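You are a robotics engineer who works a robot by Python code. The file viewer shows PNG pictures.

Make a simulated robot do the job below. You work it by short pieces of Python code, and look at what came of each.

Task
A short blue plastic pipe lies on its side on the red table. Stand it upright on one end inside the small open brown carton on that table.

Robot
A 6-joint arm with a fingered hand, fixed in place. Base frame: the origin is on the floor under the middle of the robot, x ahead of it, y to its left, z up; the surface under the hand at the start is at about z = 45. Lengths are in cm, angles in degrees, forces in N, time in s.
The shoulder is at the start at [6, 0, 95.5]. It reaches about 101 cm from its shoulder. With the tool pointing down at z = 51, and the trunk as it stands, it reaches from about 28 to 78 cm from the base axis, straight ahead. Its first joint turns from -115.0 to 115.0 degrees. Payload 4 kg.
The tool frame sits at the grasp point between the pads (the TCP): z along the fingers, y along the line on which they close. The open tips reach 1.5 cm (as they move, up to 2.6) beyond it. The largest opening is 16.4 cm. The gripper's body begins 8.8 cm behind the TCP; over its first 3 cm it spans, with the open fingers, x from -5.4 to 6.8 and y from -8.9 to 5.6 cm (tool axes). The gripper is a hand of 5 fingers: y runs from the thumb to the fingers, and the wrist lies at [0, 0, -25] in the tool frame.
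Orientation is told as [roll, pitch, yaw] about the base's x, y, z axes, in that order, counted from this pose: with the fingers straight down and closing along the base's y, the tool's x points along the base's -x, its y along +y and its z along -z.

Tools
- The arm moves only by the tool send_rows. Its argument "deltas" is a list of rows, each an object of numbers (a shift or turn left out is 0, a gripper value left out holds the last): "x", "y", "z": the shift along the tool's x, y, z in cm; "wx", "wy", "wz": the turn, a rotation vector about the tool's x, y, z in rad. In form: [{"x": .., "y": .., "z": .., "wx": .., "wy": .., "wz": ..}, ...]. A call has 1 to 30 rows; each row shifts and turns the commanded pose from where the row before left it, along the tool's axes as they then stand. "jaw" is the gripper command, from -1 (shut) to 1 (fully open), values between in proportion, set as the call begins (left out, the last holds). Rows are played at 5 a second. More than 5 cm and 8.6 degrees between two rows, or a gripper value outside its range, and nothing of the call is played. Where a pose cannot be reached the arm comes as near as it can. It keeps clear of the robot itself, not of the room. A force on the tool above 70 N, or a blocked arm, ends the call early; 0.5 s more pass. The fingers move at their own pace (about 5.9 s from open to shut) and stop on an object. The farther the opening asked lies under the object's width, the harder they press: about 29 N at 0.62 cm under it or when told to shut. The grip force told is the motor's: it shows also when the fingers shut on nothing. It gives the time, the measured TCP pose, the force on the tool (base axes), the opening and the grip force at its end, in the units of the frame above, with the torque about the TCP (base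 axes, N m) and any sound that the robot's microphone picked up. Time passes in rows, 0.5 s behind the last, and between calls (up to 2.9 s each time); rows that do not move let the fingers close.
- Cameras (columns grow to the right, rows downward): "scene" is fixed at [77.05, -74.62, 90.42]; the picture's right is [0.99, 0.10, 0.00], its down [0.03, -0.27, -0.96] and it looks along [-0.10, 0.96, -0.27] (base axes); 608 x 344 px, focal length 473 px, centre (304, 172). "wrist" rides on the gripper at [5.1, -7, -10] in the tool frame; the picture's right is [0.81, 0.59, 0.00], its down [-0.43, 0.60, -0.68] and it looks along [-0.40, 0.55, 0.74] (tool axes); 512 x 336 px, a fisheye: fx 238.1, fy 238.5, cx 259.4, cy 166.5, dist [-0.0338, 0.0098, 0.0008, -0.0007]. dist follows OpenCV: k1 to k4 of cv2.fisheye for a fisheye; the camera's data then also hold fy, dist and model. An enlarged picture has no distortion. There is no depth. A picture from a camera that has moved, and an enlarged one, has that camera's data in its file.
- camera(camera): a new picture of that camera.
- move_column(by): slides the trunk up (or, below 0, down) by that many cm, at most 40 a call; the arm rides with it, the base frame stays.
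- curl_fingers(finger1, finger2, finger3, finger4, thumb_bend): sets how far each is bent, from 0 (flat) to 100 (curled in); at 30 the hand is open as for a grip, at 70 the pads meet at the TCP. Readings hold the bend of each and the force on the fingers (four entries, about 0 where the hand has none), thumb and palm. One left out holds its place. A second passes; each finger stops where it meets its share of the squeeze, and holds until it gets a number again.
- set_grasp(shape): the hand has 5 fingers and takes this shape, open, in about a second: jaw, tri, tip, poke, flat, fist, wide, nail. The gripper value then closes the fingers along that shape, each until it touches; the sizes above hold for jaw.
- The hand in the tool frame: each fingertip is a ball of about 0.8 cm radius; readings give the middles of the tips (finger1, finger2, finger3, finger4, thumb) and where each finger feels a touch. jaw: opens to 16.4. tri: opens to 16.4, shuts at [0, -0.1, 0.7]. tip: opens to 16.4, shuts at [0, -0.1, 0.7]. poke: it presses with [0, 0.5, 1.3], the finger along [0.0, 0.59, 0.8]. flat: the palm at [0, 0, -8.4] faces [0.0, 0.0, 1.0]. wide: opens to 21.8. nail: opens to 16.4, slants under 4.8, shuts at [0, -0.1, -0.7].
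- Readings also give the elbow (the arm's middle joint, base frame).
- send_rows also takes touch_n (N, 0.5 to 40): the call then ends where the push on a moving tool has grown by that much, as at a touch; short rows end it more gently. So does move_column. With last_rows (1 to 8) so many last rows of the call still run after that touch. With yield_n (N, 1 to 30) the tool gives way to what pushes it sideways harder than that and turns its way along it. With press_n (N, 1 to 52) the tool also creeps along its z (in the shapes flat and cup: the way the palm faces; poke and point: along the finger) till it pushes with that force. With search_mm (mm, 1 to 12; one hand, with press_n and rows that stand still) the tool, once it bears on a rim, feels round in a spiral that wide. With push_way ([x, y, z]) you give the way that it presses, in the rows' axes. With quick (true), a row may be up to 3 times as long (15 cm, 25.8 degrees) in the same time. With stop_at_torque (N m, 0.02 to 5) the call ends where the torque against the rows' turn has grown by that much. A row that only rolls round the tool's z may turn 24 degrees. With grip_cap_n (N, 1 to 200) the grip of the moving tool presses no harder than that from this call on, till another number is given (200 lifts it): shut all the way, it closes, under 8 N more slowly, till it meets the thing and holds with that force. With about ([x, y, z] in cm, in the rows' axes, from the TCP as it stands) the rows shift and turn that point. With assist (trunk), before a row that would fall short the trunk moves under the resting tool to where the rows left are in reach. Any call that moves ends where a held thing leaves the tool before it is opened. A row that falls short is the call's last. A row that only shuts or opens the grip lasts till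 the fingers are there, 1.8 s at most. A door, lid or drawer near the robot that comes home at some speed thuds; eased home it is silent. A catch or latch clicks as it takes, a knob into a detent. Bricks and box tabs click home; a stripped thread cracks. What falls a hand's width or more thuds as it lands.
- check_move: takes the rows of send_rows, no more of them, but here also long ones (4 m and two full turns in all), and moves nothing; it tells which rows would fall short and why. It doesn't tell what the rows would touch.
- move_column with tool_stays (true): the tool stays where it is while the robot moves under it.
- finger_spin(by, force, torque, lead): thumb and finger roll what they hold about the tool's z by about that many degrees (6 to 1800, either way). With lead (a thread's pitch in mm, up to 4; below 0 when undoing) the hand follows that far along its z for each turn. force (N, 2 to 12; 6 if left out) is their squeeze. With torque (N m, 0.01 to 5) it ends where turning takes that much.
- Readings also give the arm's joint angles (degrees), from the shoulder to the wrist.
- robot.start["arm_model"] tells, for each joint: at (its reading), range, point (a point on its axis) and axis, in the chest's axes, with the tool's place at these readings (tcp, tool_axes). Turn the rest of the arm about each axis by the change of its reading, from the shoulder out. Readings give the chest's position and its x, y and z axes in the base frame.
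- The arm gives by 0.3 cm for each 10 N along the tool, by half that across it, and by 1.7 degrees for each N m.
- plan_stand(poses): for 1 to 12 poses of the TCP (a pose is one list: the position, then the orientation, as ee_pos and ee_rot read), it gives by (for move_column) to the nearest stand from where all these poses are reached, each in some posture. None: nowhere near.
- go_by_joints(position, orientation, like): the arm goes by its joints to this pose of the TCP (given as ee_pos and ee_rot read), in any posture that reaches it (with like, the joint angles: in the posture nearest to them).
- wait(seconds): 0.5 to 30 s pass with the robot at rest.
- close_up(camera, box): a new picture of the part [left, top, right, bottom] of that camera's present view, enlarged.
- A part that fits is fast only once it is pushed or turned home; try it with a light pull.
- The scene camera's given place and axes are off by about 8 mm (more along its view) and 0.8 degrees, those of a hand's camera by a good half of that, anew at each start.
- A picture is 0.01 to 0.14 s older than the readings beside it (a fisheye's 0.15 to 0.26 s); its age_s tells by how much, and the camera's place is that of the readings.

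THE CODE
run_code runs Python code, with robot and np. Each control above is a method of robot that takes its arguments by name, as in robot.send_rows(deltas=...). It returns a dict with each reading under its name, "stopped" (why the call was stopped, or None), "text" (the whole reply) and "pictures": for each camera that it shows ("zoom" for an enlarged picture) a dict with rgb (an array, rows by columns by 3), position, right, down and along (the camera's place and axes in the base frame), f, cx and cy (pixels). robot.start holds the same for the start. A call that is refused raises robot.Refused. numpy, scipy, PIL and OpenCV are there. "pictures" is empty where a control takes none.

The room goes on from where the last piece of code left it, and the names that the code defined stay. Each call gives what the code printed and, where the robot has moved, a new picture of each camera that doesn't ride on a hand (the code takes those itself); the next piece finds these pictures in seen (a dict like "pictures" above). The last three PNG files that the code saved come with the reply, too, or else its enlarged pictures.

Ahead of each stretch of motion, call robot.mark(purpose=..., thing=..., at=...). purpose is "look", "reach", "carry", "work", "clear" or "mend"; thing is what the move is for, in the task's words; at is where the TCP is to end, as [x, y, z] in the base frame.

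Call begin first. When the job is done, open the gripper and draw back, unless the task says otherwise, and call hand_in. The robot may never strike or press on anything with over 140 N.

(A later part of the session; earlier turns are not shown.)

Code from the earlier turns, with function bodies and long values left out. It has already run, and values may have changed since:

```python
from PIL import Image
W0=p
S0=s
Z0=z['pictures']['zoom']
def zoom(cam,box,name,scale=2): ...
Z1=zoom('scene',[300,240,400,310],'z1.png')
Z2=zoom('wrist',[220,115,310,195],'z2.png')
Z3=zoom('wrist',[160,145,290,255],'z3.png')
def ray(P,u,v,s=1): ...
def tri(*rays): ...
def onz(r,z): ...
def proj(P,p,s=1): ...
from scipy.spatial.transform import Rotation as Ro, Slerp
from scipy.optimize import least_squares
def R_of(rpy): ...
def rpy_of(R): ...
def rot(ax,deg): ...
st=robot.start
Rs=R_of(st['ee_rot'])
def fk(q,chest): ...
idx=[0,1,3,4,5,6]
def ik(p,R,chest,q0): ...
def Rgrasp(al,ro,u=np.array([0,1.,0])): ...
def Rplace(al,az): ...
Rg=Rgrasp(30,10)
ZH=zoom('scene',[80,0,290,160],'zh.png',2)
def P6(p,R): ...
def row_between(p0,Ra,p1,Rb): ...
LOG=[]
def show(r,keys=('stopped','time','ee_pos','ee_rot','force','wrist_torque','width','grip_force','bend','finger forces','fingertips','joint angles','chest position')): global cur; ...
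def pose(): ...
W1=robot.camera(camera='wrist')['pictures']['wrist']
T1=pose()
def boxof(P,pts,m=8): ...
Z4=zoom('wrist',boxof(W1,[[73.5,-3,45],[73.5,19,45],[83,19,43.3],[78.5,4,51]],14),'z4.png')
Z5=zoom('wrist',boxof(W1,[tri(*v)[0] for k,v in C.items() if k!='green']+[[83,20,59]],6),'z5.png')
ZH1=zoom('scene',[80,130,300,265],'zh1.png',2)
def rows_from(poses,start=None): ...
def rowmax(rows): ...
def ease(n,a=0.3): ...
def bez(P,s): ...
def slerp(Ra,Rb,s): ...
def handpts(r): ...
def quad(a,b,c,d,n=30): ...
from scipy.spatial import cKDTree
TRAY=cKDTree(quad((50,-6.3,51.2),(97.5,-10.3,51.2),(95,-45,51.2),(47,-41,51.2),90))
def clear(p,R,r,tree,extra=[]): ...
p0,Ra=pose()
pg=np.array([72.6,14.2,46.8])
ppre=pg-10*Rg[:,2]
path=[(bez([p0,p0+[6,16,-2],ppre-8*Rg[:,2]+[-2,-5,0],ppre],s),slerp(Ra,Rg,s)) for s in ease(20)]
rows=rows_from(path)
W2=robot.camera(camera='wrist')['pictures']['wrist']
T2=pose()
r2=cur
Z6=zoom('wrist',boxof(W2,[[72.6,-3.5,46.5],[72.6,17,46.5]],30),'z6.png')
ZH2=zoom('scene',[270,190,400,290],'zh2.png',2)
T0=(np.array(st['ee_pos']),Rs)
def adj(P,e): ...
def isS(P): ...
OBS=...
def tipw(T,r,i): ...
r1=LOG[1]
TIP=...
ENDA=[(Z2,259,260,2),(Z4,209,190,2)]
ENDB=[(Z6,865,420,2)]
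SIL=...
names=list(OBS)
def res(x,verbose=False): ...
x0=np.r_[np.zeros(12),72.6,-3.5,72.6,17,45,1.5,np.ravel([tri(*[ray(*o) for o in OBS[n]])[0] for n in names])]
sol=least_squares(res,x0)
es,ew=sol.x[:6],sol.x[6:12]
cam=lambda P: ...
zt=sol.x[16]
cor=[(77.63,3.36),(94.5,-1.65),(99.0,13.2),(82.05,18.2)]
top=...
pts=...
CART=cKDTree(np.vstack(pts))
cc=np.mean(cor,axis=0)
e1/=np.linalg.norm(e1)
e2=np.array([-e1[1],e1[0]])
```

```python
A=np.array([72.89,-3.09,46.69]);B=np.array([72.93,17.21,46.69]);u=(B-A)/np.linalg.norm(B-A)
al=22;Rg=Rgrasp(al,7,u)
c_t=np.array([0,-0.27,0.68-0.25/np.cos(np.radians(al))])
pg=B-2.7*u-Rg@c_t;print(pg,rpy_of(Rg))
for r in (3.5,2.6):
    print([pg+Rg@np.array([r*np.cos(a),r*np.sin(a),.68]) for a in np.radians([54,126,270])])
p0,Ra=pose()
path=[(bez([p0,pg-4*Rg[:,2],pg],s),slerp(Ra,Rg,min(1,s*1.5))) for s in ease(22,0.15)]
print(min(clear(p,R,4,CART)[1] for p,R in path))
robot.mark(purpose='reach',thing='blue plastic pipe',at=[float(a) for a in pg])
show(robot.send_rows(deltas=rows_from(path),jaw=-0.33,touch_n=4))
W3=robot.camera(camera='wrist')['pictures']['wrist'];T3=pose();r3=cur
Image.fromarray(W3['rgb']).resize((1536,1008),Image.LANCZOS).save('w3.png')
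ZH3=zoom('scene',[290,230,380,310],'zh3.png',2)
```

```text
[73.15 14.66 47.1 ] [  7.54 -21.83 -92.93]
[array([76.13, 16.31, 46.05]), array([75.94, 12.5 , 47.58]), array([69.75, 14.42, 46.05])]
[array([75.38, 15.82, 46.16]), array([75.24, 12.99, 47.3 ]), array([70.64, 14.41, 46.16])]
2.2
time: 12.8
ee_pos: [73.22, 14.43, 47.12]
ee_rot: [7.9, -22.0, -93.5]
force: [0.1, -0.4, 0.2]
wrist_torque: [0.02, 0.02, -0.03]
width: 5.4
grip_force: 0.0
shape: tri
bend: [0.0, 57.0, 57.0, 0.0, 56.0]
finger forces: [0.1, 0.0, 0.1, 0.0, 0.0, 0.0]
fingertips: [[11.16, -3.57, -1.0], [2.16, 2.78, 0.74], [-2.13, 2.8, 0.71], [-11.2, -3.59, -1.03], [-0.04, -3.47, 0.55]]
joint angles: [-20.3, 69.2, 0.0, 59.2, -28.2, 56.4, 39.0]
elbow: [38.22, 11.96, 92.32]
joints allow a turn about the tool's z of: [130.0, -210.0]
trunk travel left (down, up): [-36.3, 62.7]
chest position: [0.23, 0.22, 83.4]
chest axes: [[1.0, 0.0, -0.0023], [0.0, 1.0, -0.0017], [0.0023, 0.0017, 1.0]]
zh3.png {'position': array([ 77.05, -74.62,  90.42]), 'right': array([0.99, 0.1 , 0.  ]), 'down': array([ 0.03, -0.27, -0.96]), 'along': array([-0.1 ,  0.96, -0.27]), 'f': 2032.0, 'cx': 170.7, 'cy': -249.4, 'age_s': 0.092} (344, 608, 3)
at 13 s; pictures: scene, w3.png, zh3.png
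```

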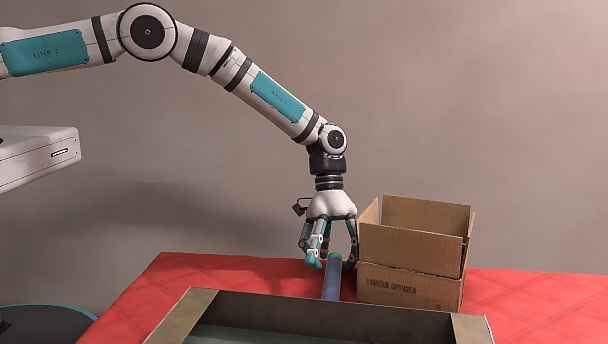

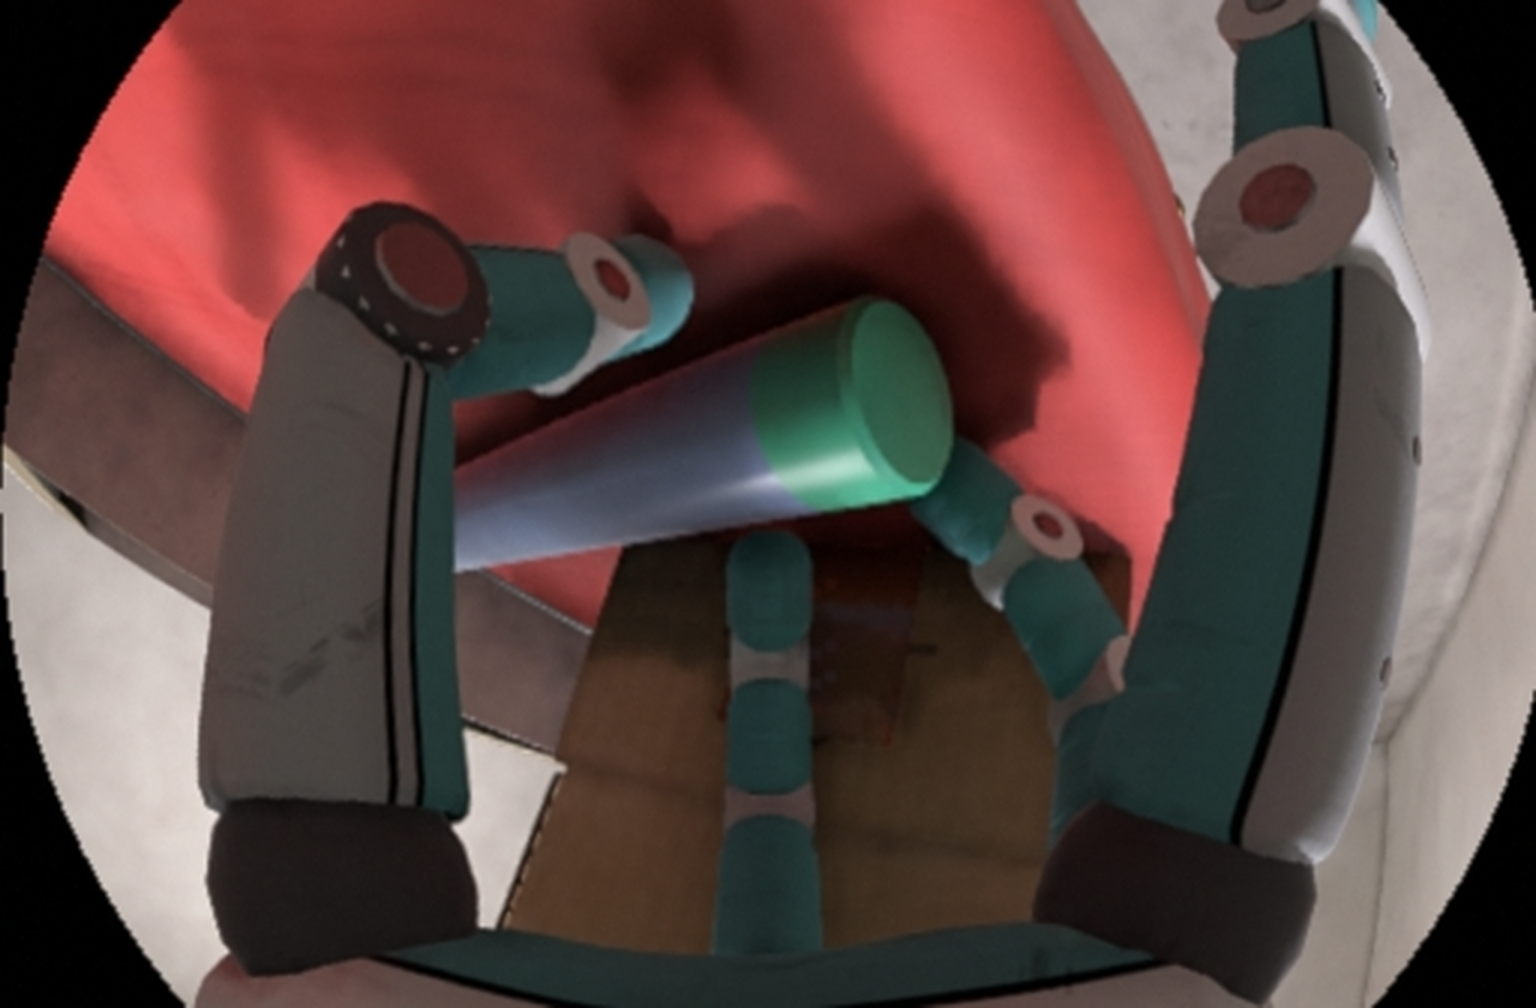

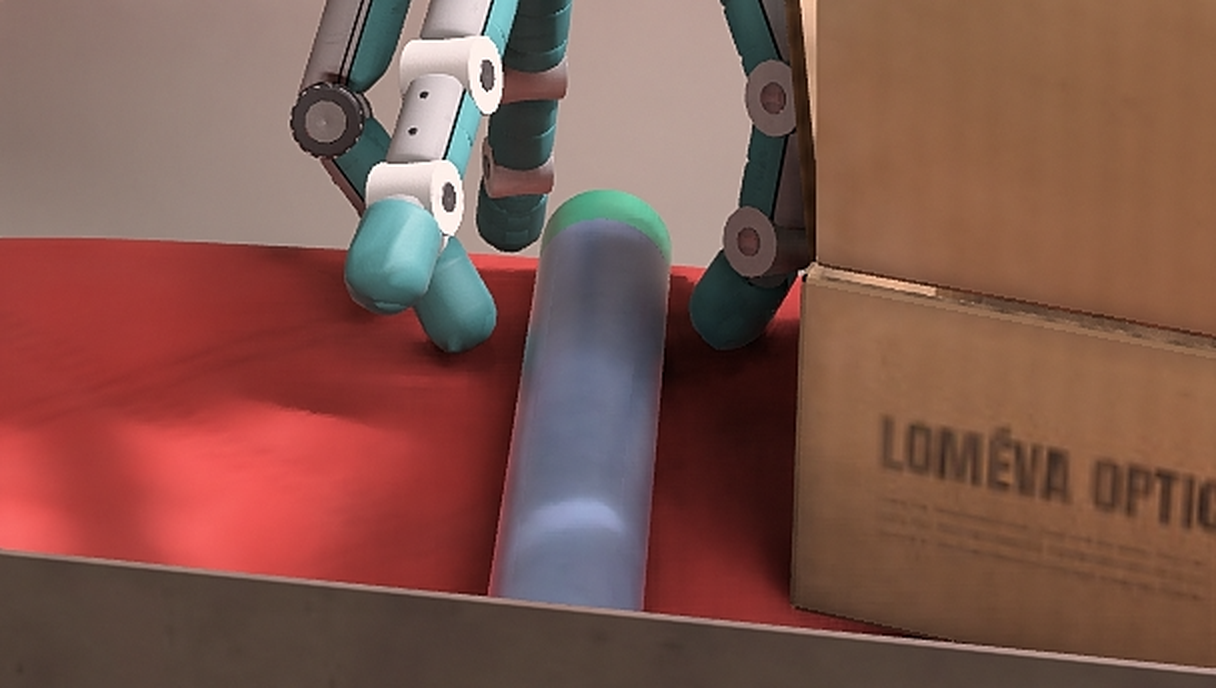

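```python
print('pred green centre',proj(cam(W3),B,3))
robot.mark(purpose='reach',thing='blue plastic pipe',at=[float(a) for a in cur['ee_pos']])
show(robot.send_rows(deltas=[{},{},{}],jaw=-1,grip_cap_n=20))
W4=robot.camera(camera='wrist')['pictures']['wrist'];T4=pose();r4=cur
Z7=zoom('wrist',[145,60,345,240],'z7.png')
ZH4=zoom('scene',[290,230,380,310],'zh4.png',2)
```

```text
pred green centre [895.39 395.08]
time: 14.9
ee_pos: [73.27, 14.48, 47.07]
ee_rot: [7.6, -21.7, -93.4]
force: [0.2, 0.9, -0.4]
mean force: [0.01, 0.01, 0.09]
wrist_torque: [0.0, 0.01, 0.02]
width: 3.34
grip_force: 19.4
shape: tri
bend: [19.0, 65.0, 64.0, 19.0, 61.0]
finger forces: [0.0, 9.5, 9.3, 0.0, 18.3, 0.1]
fingertips: [[9.74, -3.27, 0.12], [1.05, 1.79, 0.49], [-1.12, 1.77, 0.51], [-9.83, -3.16, 0.14], [0.02, -2.41, 0.61]]
touch: [-, [1.15, 1.2, 0.46], [-1.1, 1.35, 0.49], -, [-0.03, -1.9, 0.53]]
joint angles: [-20.2, 69.3, 0.0, 59.0, -27.7, 56.4, 38.6]
elbow: [38.24, 11.6, 92.16]
joints allow a turn about the tool's z of: [130.0, -210.0]
trunk travel left (down, up): [-36.3, 62.7]
chest position: [0.23, 0.22, 83.4]
chest axes: [[1.0, 0.0, -0.0023], [0.0, 1.0, -0.0017], [0.0023, 0.0017, 1.0]]
z7.png {'position': array([65.35, 23.  , 53.49]), 'right': array([ 0.63,  0.75, -0.22]), 'down': array([ 0.49, -0.15,  0.86]), 'along': array([ 0.6 , -0.65, -0.46]), 'f': 520.0, 'cx': 298.4, 'cy': 303.2, 'age_s': 0.212} (512, 512, 3)
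zh4.png {'position': array([ 77.05, -74.62,  90.42]), 'right': array([0.99, 0.1 , 0.  ]), 'down': array([ 0.03, -0.27, -0.96]), 'along': array([-0.1 ,  0.96, -0.27]), 'f': 2032.0, 'cx': 170.7, 'cy': -249.4, 'age_s': 0.123} (344, 608, 3)
at 15 s; pictures: scene, z7.png, zh4.png
```

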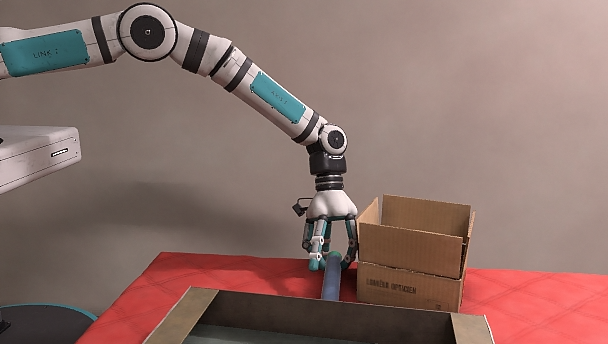

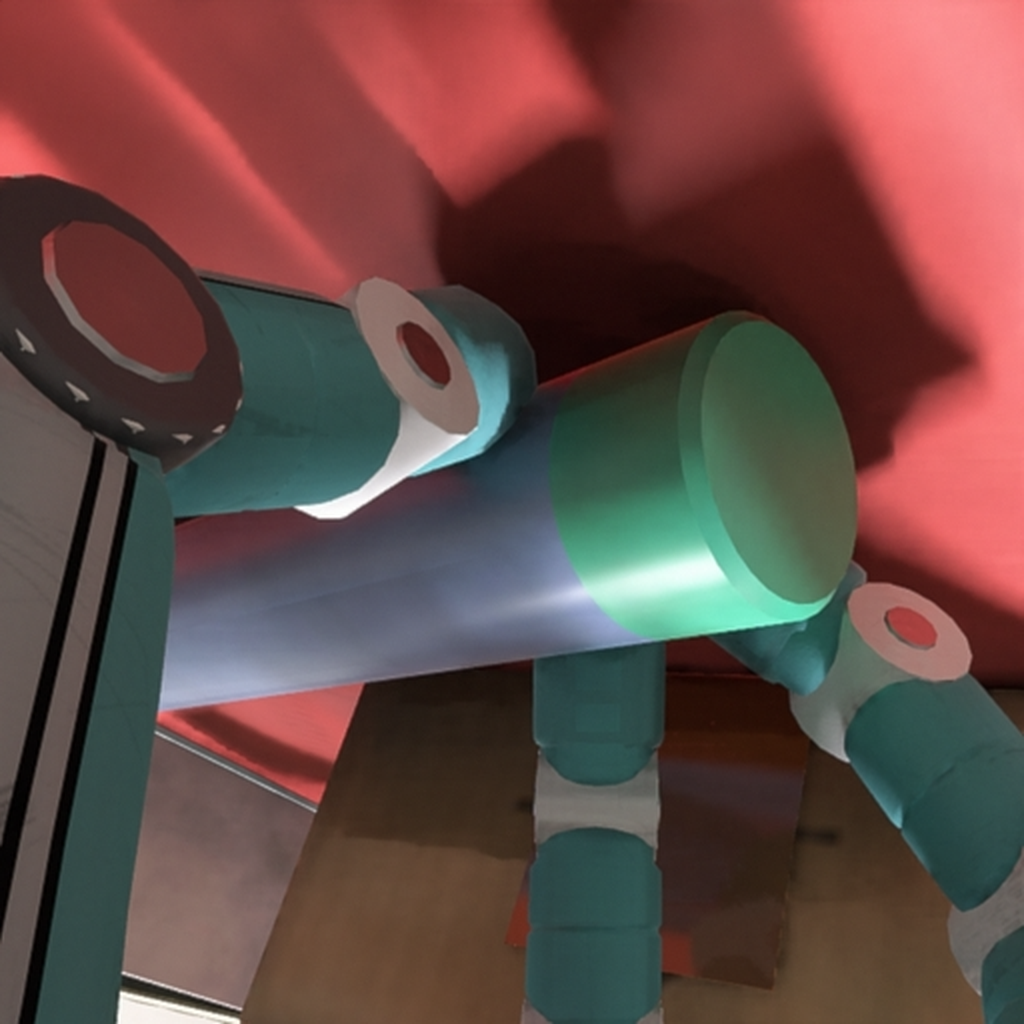

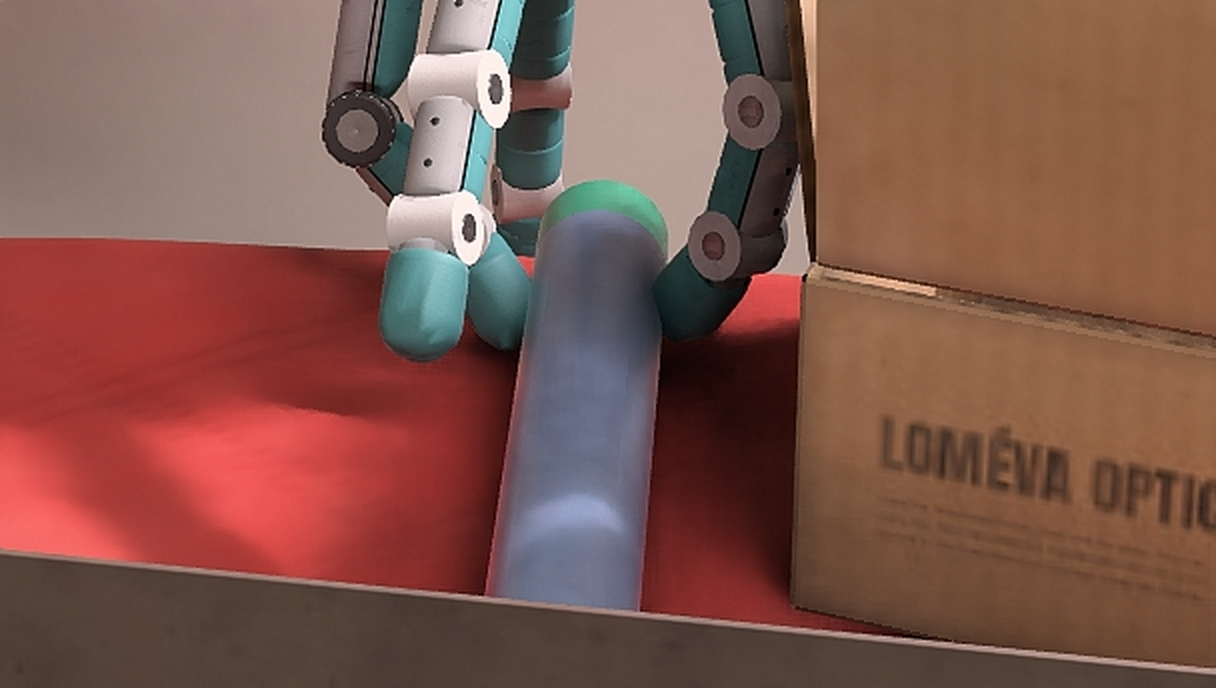

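```python
p0,Ra=pose()
B_t=Ra.T@(B+[-0.05,0,0.25]-p0);A_t=Ra.T@(A-p0);print(A_t,B_t)
def pipepts(): return [('pipe',A_t+(B_t-A_t)*s,1.6) for s in np.linspace(0,1,21)]
def upright(az):
    R=Rplace(22,az);v=R@(B_t-A_t);v/=np.linalg.norm(v);ax=np.cross(v,[0,0,1])
    return Ro.from_rotvec(ax/np.linalg.norm(ax)*np.arcsin(np.linalg.norm(ax))).as_matrix()@R
goal=cc+1.8*e1+1.5*e2;print(goal)
Rp=upright(30);pab=np.r_[goal,63.5]-Rp@A_t;print(pab,rpy_of(Rp))
ctrl=[p0,p0+[-1,-1,14],[68,9,80],[70,9,88],pab+[-8,0,3],pab]
ss=np.linspace(0,1,400);PP=np.array([bez(ctrl,s) for s in ss]);L=np.r_[0,np.cumsum(np.linalg.norm(np.diff(PP,axis=0),axis=1))];print(L[-1])
def carry(f):
    s=np.interp(f*L[-1],L,ss);g=np.clip((f-0.02)/0.8,0,1);g=np.sin(g*np.pi/2)*min(1,g/0.15*0.5+0.5)
    return bez(ctrl,s),slerp(Ra,Rp,g)
q=cur['joint angles']
for f in np.linspace(0.03,1,30):
    p,R=carry(f);q,e=ik(p,R,np.array(cur['chest position']),q)
    print(round(f,2),p,'end',p+R@A_t,q[idx],round(e,2),clear(p,R,2.5,CART,pipepts()),clear(p,R,2.5,TRAY,pipepts()))
for dz in (6,12,18): q,e=ik(pab-[0,0,dz],Rp,np.array(cur['chest position']),q);print(q,e,clear(pab-[0,0,dz],Rp,4,CART,pipepts()))
```

```text
[-16.18  -0.25   6.87] [ 2.56 -0.43 -0.94]
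[90.45  9.2 ]
[90.55  8.79 81.07] [  -1.33   67.35 -151.23]
53.101376539491326
0.03 [73.14 14.35 48.65] end [72.63 -3.21 48.  ] [-19.85  67.08  61.03 -27.09  56.02  38.49] 0.0 ('f3', 2.5) ('pipe', 4.3)
0.06 [72.98 14.18 50.41] end [71.91 -3.27 48.54] [-18.71  62.57  66.26 -24.59  52.03  39.18] 0.0 ('f3', 2.5) ('pipe', 3.9)
0.1 [72.79 13.98 52.17] end [71.03 -3.14 48.61] [-17.11  57.63  72.24 -20.83  46.48  39.6 ] 0.0 ('f3', 2.6) ('pipe', 4.0)
0.13 [72.59 13.77 53.92] end [70.09 -2.67 48.23] [-15.05  52.49  78.8  -15.18  39.43  38.95] 0.0 ('f3', 2.8) ('pipe', 4.5)
0.16 [72.39 13.54 55.67] end [69.39 -2.07 48.17] [-13.18  48.18  84.17  -8.85  33.65  36.71] 0.0 ('f3', 3.1) ('pipe', 5.0)
0.2 [72.18 13.29 57.42] end [68.87 -1.43 48.41] [-11.52  44.48  88.59  -1.76  29.13  33.01] 0.0 ('f3', 3.7) ('pipe', 5.4)
0.23 [71.98 13.04 59.16] end [68.46 -0.68 48.76] [-9.89 41.1  92.63  7.17 25.2  27.32] 0.0 ('f2', 4.3) ('pipe', 6.0)
0.26 [71.78 12.78 60.91] end [68.16  0.15 49.23] [-8.31 38.01 96.31 18.31 22.07 19.31] 0.0 ('f2', 4.3) ('pipe', 6.6)
0.3 [71.6  12.51 62.65] end [67.98  1.04 49.84] [-6.79 35.2  99.64 31.6  19.95  9.06] 0.0 ('f3', 5.0) ('pipe', 7.3)
0.33 [71.44 12.24 64.4 ] end [67.91  1.96 50.59] [ -5.36  32.64 102.63  46.13  19.01  -2.5 ] 0.0 ('f3', 5.7) ('pipe', 8.2)
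0.36 [71.3  11.96 66.15] end [67.94  2.89 51.47] [ -4.03  30.31 105.29  60.24  19.19 -13.71] 0.0 ('pipe', 6.4) ('pipe', 9.1)
0.4 [71.19 11.68 67.9 ] end [68.06  3.8  52.5 ] [ -2.82  28.18 107.61  72.49  20.25 -23.13] 0.0 ('pipe', 6.5) ('pipe', 10.1)
0.43 [71.13 11.39 69.65] end [68.28  4.68 53.66] [ -1.72  26.24 109.6   82.33  21.85 -30.18] 0.0 ('pipe', 6.6) ('pipe', 11.1)
0.46 [71.13 11.11 71.41] end [68.59  5.5  54.94] [ -0.75  24.48 111.24  89.89  23.69 -35.03] 0.0 ('pipe', 6.6) ('pipe', 12.2)
0.5 [71.19 10.82 73.16] end [68.98  6.25 56.33] [  0.1   22.89 112.5   95.57  25.54 -38.06] 0.0 ('pipe', 6.5) ('pipe', 13.4)
0.53 [71.35 10.54 74.9 ] end [69.48  6.92 57.8 ] [  0.84  21.48 113.36  99.74  27.25 -39.67] 0.0 ('pipe', 6.2) ('pipe', 14.6)
0.57 [71.64 10.25 76.63] end [70.11  7.51 59.34] [  1.47  20.29 113.75 102.69  28.72 -40.17] 0.0 ('pipe', 5.9) ('pipe', 15.9)
0.6 [72.1   9.97 78.32] end [70.88  8.   60.9 ] [  1.99  19.41 113.59 104.64  29.9  -39.79] 0.0 ('pipe', 5.3) ('pipe', 17.1)
0.63 [72.8   9.71 79.93] end [71.88  8.39 62.43] [  2.42  18.94 112.79 105.74  30.76 -38.72] 0.0 ('pipe', 4.7) ('pipe', 18.3)
0.67 [73.81  9.46 81.37] end [73.14  8.71 63.82] [  2.74  19.09 111.23 106.17  31.32 -37.17] 0.0 ('pipe', 4.4) ('pipe', 19.5)
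0.7 [75.15  9.26 82.51] end [74.69  8.95 64.94] [  2.95  19.98 108.89 106.16  31.62 -35.43] 0.0 ('pipe', 4.1) ('pipe', 20.5)
0.73 [76.75  9.1  83.25] end [76.46  9.14 65.67] [  3.05  21.6  105.96 105.88  31.71 -33.74] 0.0 ('pipe', 3.9) ('pipe', 21.2)
0.77 [78.49  8.99 83.6 ] end [78.31  9.26 66.03] [  3.08  23.74 102.64 105.31  31.66 -32.09] 0.0 ('pipe', 4.0) ('pipe', 21.6)
0.8 [80.26  8.92 83.66] end [80.14  9.31 66.08] [  3.05  26.19  99.06 104.24  31.47 -30.31] 0.0 ('pipe', 4.3) ('pipe', 21.8)
0.83 [82.03  8.87 83.49] end [81.92  9.28 65.92] [  3.01  28.82  95.27 102.55  31.18 -28.21] 0.0 ('pipe', 4.8) ('pipe', 21.8)
0.87 [83.77  8.84 83.18] end [83.67  9.25 65.61] [  2.95  31.58  91.39 100.78  30.91 -26.1 ] 0.0 ('pipe', 5.6) ('pipe', 21.7)
0.9 [85.5   8.82 82.76] end [85.39  9.23 65.18] [  2.88  34.44  87.43  99.02  30.67 -24.01] 0.0 ('pipe', 6.6) ('pipe', 21.5)
0.93 [87.2   8.81 82.25] end [87.1   9.21 64.68] [  2.82  37.39  83.36  97.18  30.45 -21.83] 0.0 ('pipe', 6.9) ('pipe', 21.3)
0.97 [88.88  8.8  81.68] end [88.78  9.21 64.11] [  2.75  40.43  79.12  95.2   30.26 -19.5 ] 0.0 ('pipe', 6.2) ('pipe', 21.1)
1.0 [90.55  8.79 81.07] end [90.45  9.2  63.5 ] [  2.68  43.59  74.67  93.    30.11 -16.92] 0.0 ('pipe', 5.6) ('pipe', 20.9)
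[  2.68  48.26   0.    75.8  102.79  30.91 -28.27] 9.29140083940678e-12 ('pipe', 4.9)
[  2.68  53.83   0.    75.34 110.73  32.39 -37.59] 1.2456003620013454e-10 ('f4', 4.0)
[  2.68  60.21   0.    73.26 116.73  34.12 -44.77] 4.0470153020738675e-14 ('body', 1.4)
at 15 s; pictures: none, as the robot has not moved
```

```python
robot.mark(purpose='carry',thing='blue plastic pipe',at=[float(pab[0]),float(pab[1]),63.0])
path=[carry(0.2*s) for s in ease(10,0.3)];rows=rows_from(path);print(rowmax(rows))
show(robot.send_rows(deltas=rows))
T5=pose();r5=cur
Z8=zoom('wrist',[145,60,345,240],'z8.png')
ZH5=zoom('scene',[250,170,390,310],'zh5.png',2)
```

```text
(np.float64(1.3505590713328133), np.float64(6.326528972269885))
time: 16.9
ee_pos: [72.48, 13.5, 55.64]
ee_rot: [15.3, 2.9, -106.2]
force: [0.0, 0.0, -0.5]
wrist_torque: [0.0, -0.02, 0.01]
width: 1.18
grip_force: 0.1
shape: tri
bend: [8.0, 67.0, 66.0, 1.0, 69.0]
finger forces: [0.0, 0.0, 0.1, 0.0, 0.0, 0.1]
fingertips: [[11.06, -3.68, -0.79], [0.84, 1.18, 0.7], [-1.11, 1.26, 0.65], [-11.1, -3.57, -0.88], [-0.02, -1.69, 0.75]]
joint angles: [-13.3, 47.8, 0.0, 84.6, -9.1, 33.1, 36.8]
elbow: [34.27, 6.55, 104.45]
joints allow a turn about the tool's z of: [130.0, -210.0]
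trunk travel left (down, up): [-36.3, 62.7]
chest position: [0.26, 0.2, 83.46]
chest axes: [[1.0, 0.0001, -0.002], [-0.0001, 1.0, -0.0013], [0.002, 0.0013, 1.0]]
stopped in row 8: the held thing left the tool; the commanded pose is now the measured one
z8.png {'position': array([64.67, 20.65, 63.64]), 'right': array([0.77, 0.61, 0.19]), 'down': array([ 0.25, -0.56,  0.79]), 'along': array([ 0.59, -0.56, -0.58]), 'f': 520.0, 'cx': 298.4, 'cy': 303.2, 'age_s': 0.232} (512, 512, 3)
zh5.png {'position': array([ 77.05, -74.62,  90.42]), 'right': array([0.99, 0.1 , 0.  ]), 'down': array([ 0.03, -0.27, -0.96]), 'along': array([-0.1 ,  0.96, -0.27]), 'f': 1161.2, 'cx': 264.7, 'cy': 4.9, 'age_s': 0.076} (344, 608, 3)
at 17 s; pictures: scene, z8.png, zh5.png
```

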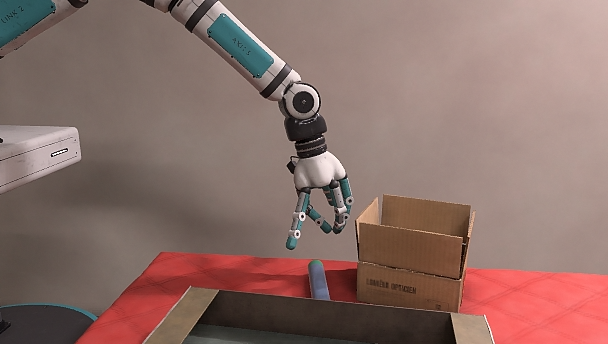

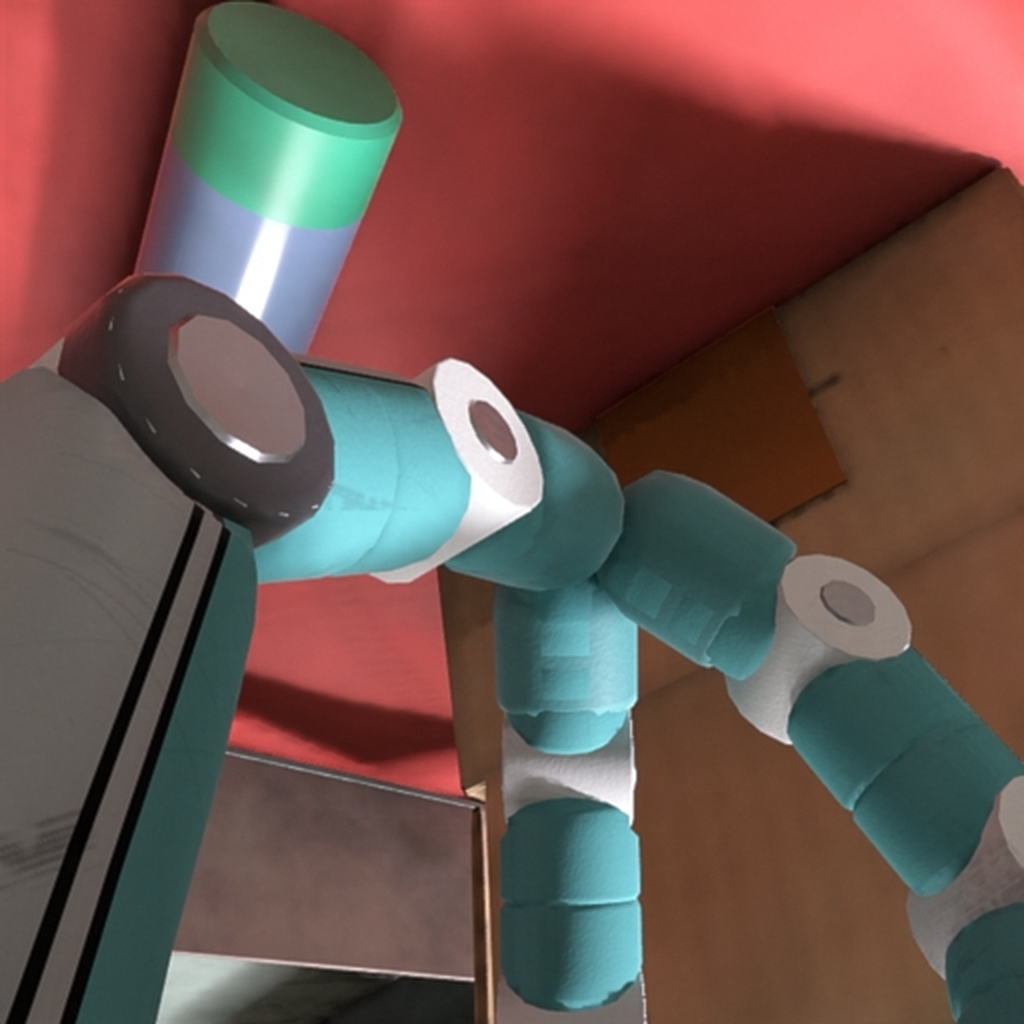

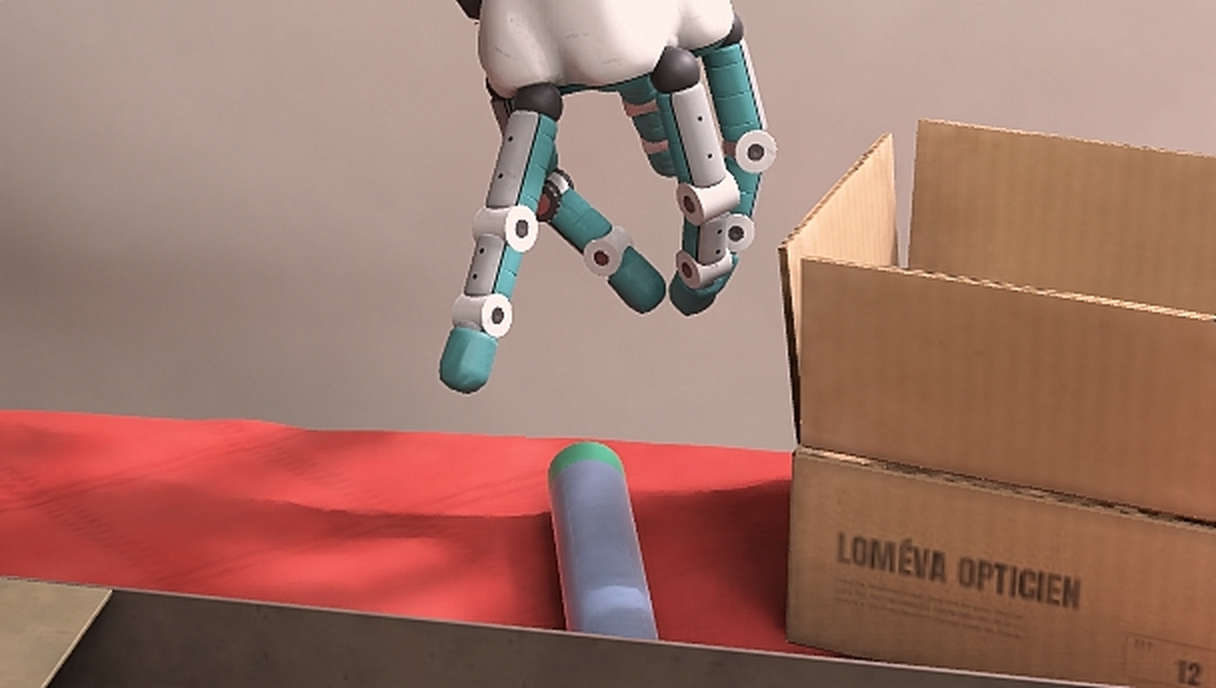

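```python
r=robot.camera(camera='wrist');print(r['text']);W6=r['pictures']['wrist']
Image.fromarray(W6['rgb']).resize((1536,1008),Image.LANCZOS).save('w6.png')
Z9=zoom('wrist',[110,20,310,200],'z9.png')
ZH6=zoom('scene',[250,170,390,310],'zh6.png',2)
```

```text
taken
z9.png {'position': array([64.68, 20.64, 63.69]), 'right': array([0.77, 0.61, 0.19]), 'down': array([ 0.25, -0.56,  0.79]), 'along': array([ 0.59, -0.56, -0.59]), 'f': 446.1, 'cx': 399.0, 'cy': 414.0, 'age_s': 0.232} (512, 512, 3)
zh6.png {'position': array([ 77.05, -74.62,  90.42]), 'right': array([0.99, 0.1 , 0.  ]), 'down': array([ 0.03, -0.27, -0.96]), 'along': array([-0.1 ,  0.96, -0.27]), 'f': 1161.2, 'cx': 264.7, 'cy': 4.9, 'age_s': 0.076} (344, 608, 3)
at 17 s; pictures: w6.png, z9.png, zh6.png
```

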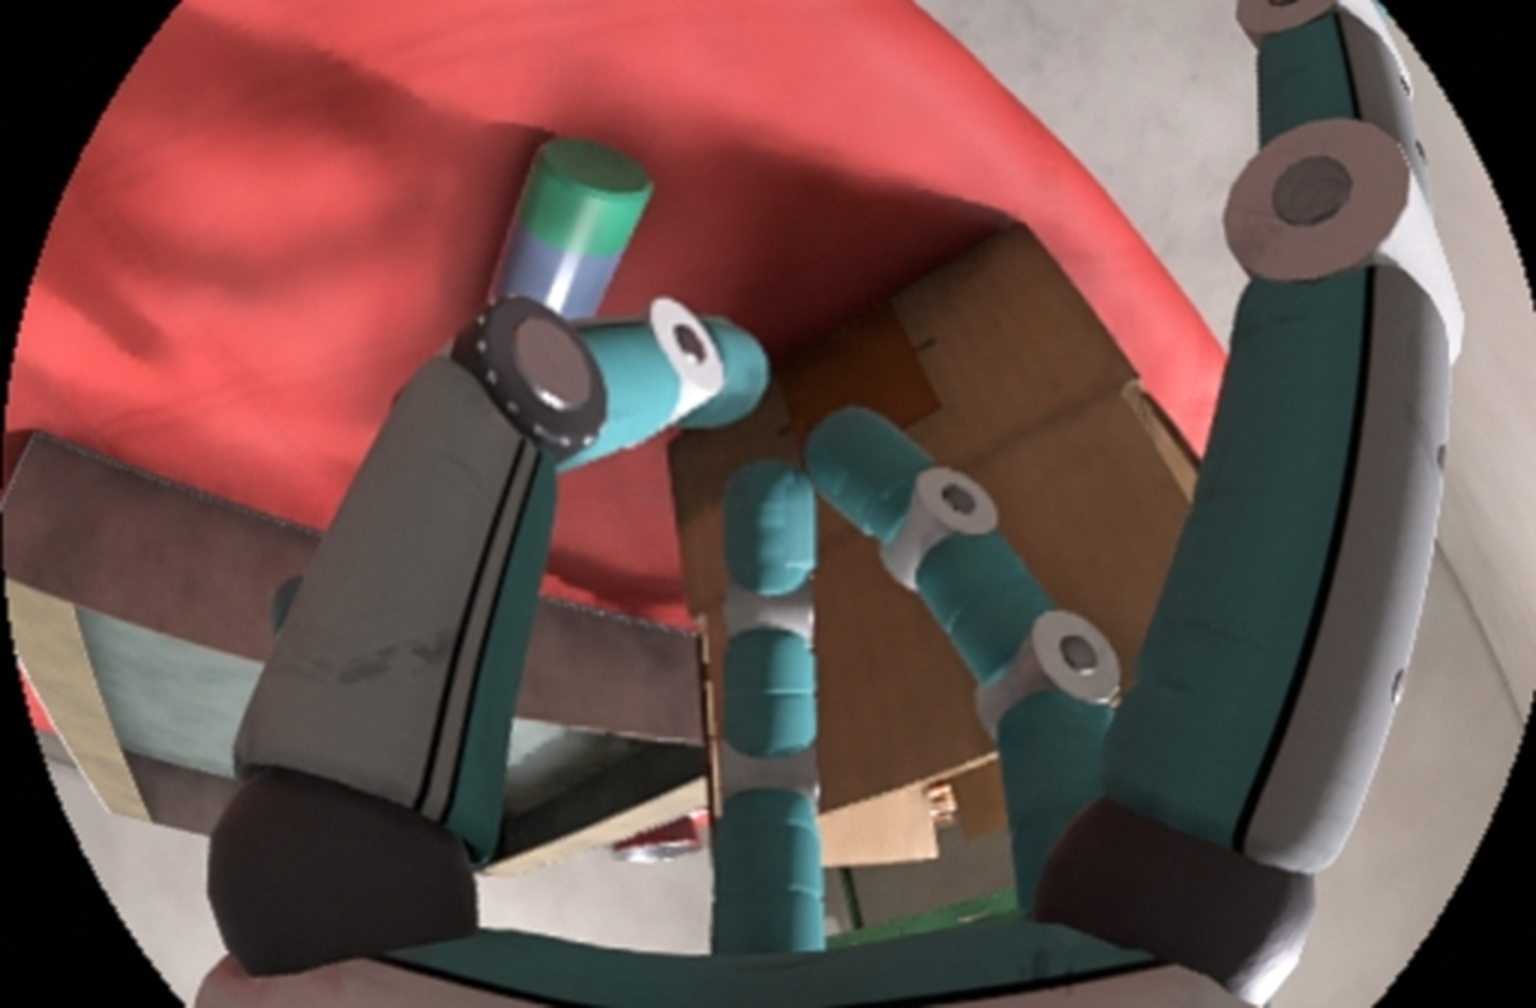

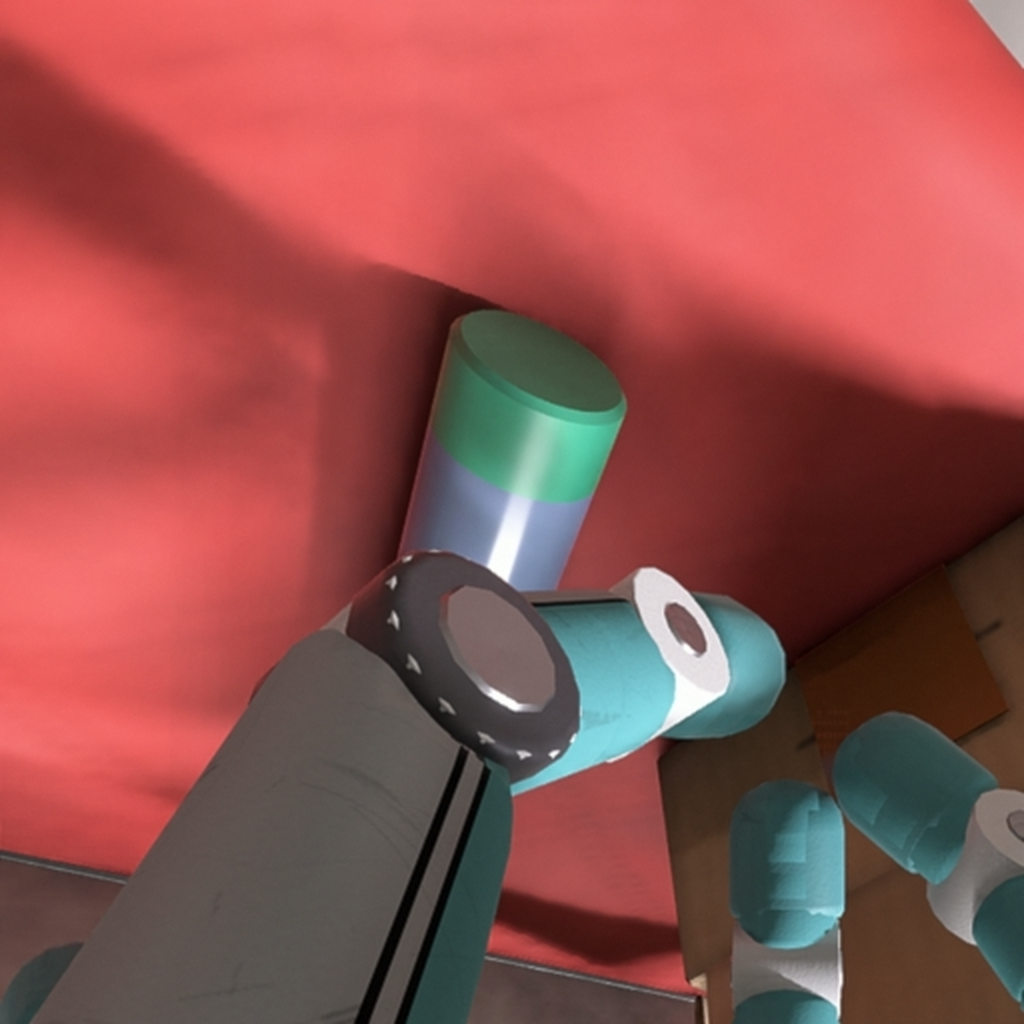

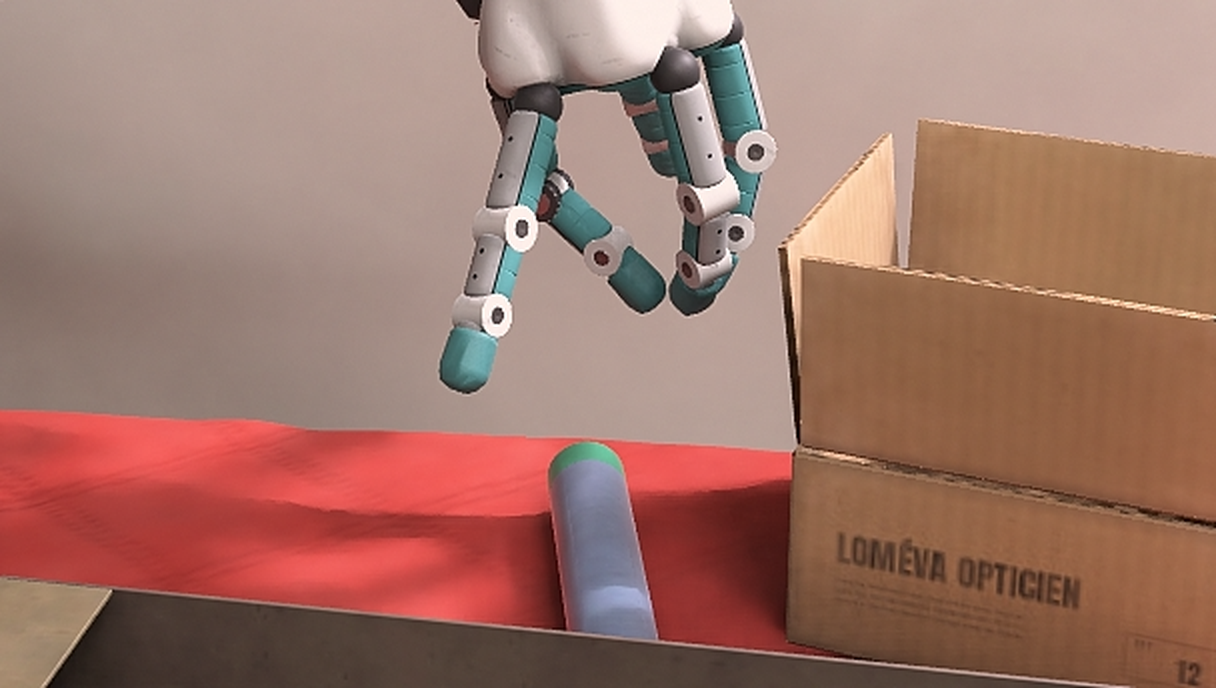

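```python
robot.mark(purpose='mend',thing='blue plastic pipe',at=[float(a) for a in cur['ee_pos']])
show(robot.wait(seconds=1.0))
T6=pose();r6=cur
W7=robot.camera(camera='wrist')['pictures']['wrist']
Image.fromarray(W7['rgb']).resize((1536,1008),Image.LANCZOS).save('w7.png')
Z10=zoom('wrist',[70,20,290,220],'z10.png')
ZH7=zoom('scene',[250,170,390,310],'zh7.png',2)
```

```text
time: 18.2
ee_pos: [72.48, 13.5, 55.68]
ee_rot: [15.3, 2.8, -106.1]
force: [0.1, 0.3, -0.4]
mean force: [0.28, -0.09, 0.03]
wrist_torque: [-0.02, -0.02, 0.02]
width: 0.0
grip_force: 3.3
shape: tri
bend: [13.0, 68.0, 68.0, 13.0, 70.0]
finger forces: [0.0, 0.0, 0.0, 0.1, 0.0, 0.0]
fingertips: [[10.51, -3.36, -0.42], [0.58, 0.7, 0.86], [-0.66, 0.84, 0.9], [-10.46, -3.43, -0.45], [-0.02, -0.33, 0.54]]
joint angles: [-13.3, 47.8, 0.0, 84.5, -9.0, 33.2, 36.7]
elbow: [34.27, 6.55, 104.45]
trunk travel left (down, up): [-36.3, 62.7]
chest position: [0.27, 0.2, 83.47]
chest axes: [[1.0, 0.0, -0.002], [0.0, 1.0, -0.0014], [0.002, 0.0014, 1.0]]
z10.png {'position': array([64.68, 20.64, 63.67]), 'right': array([0.77, 0.61, 0.19]), 'down': array([ 0.25, -0.56,  0.79]), 'along': array([ 0.59, -0.56, -0.59]), 'f': 348.1, 'cx': 459.4, 'cy': 380.2, 'age_s': 0.231} (512, 512, 3)
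zh7.png {'position': array([ 77.05, -74.62,  90.42]), 'right': array([0.99, 0.1 , 0.  ]), 'down': array([ 0.03, -0.27, -0.96]), 'along': array([-0.1 ,  0.96, -0.27]), 'f': 1161.2, 'cx': 264.7, 'cy': 4.9, 'age_s': 0.075} (344, 608, 3)
at 18 s; pictures: scene, w7.png, z10.png, zh7.png
```

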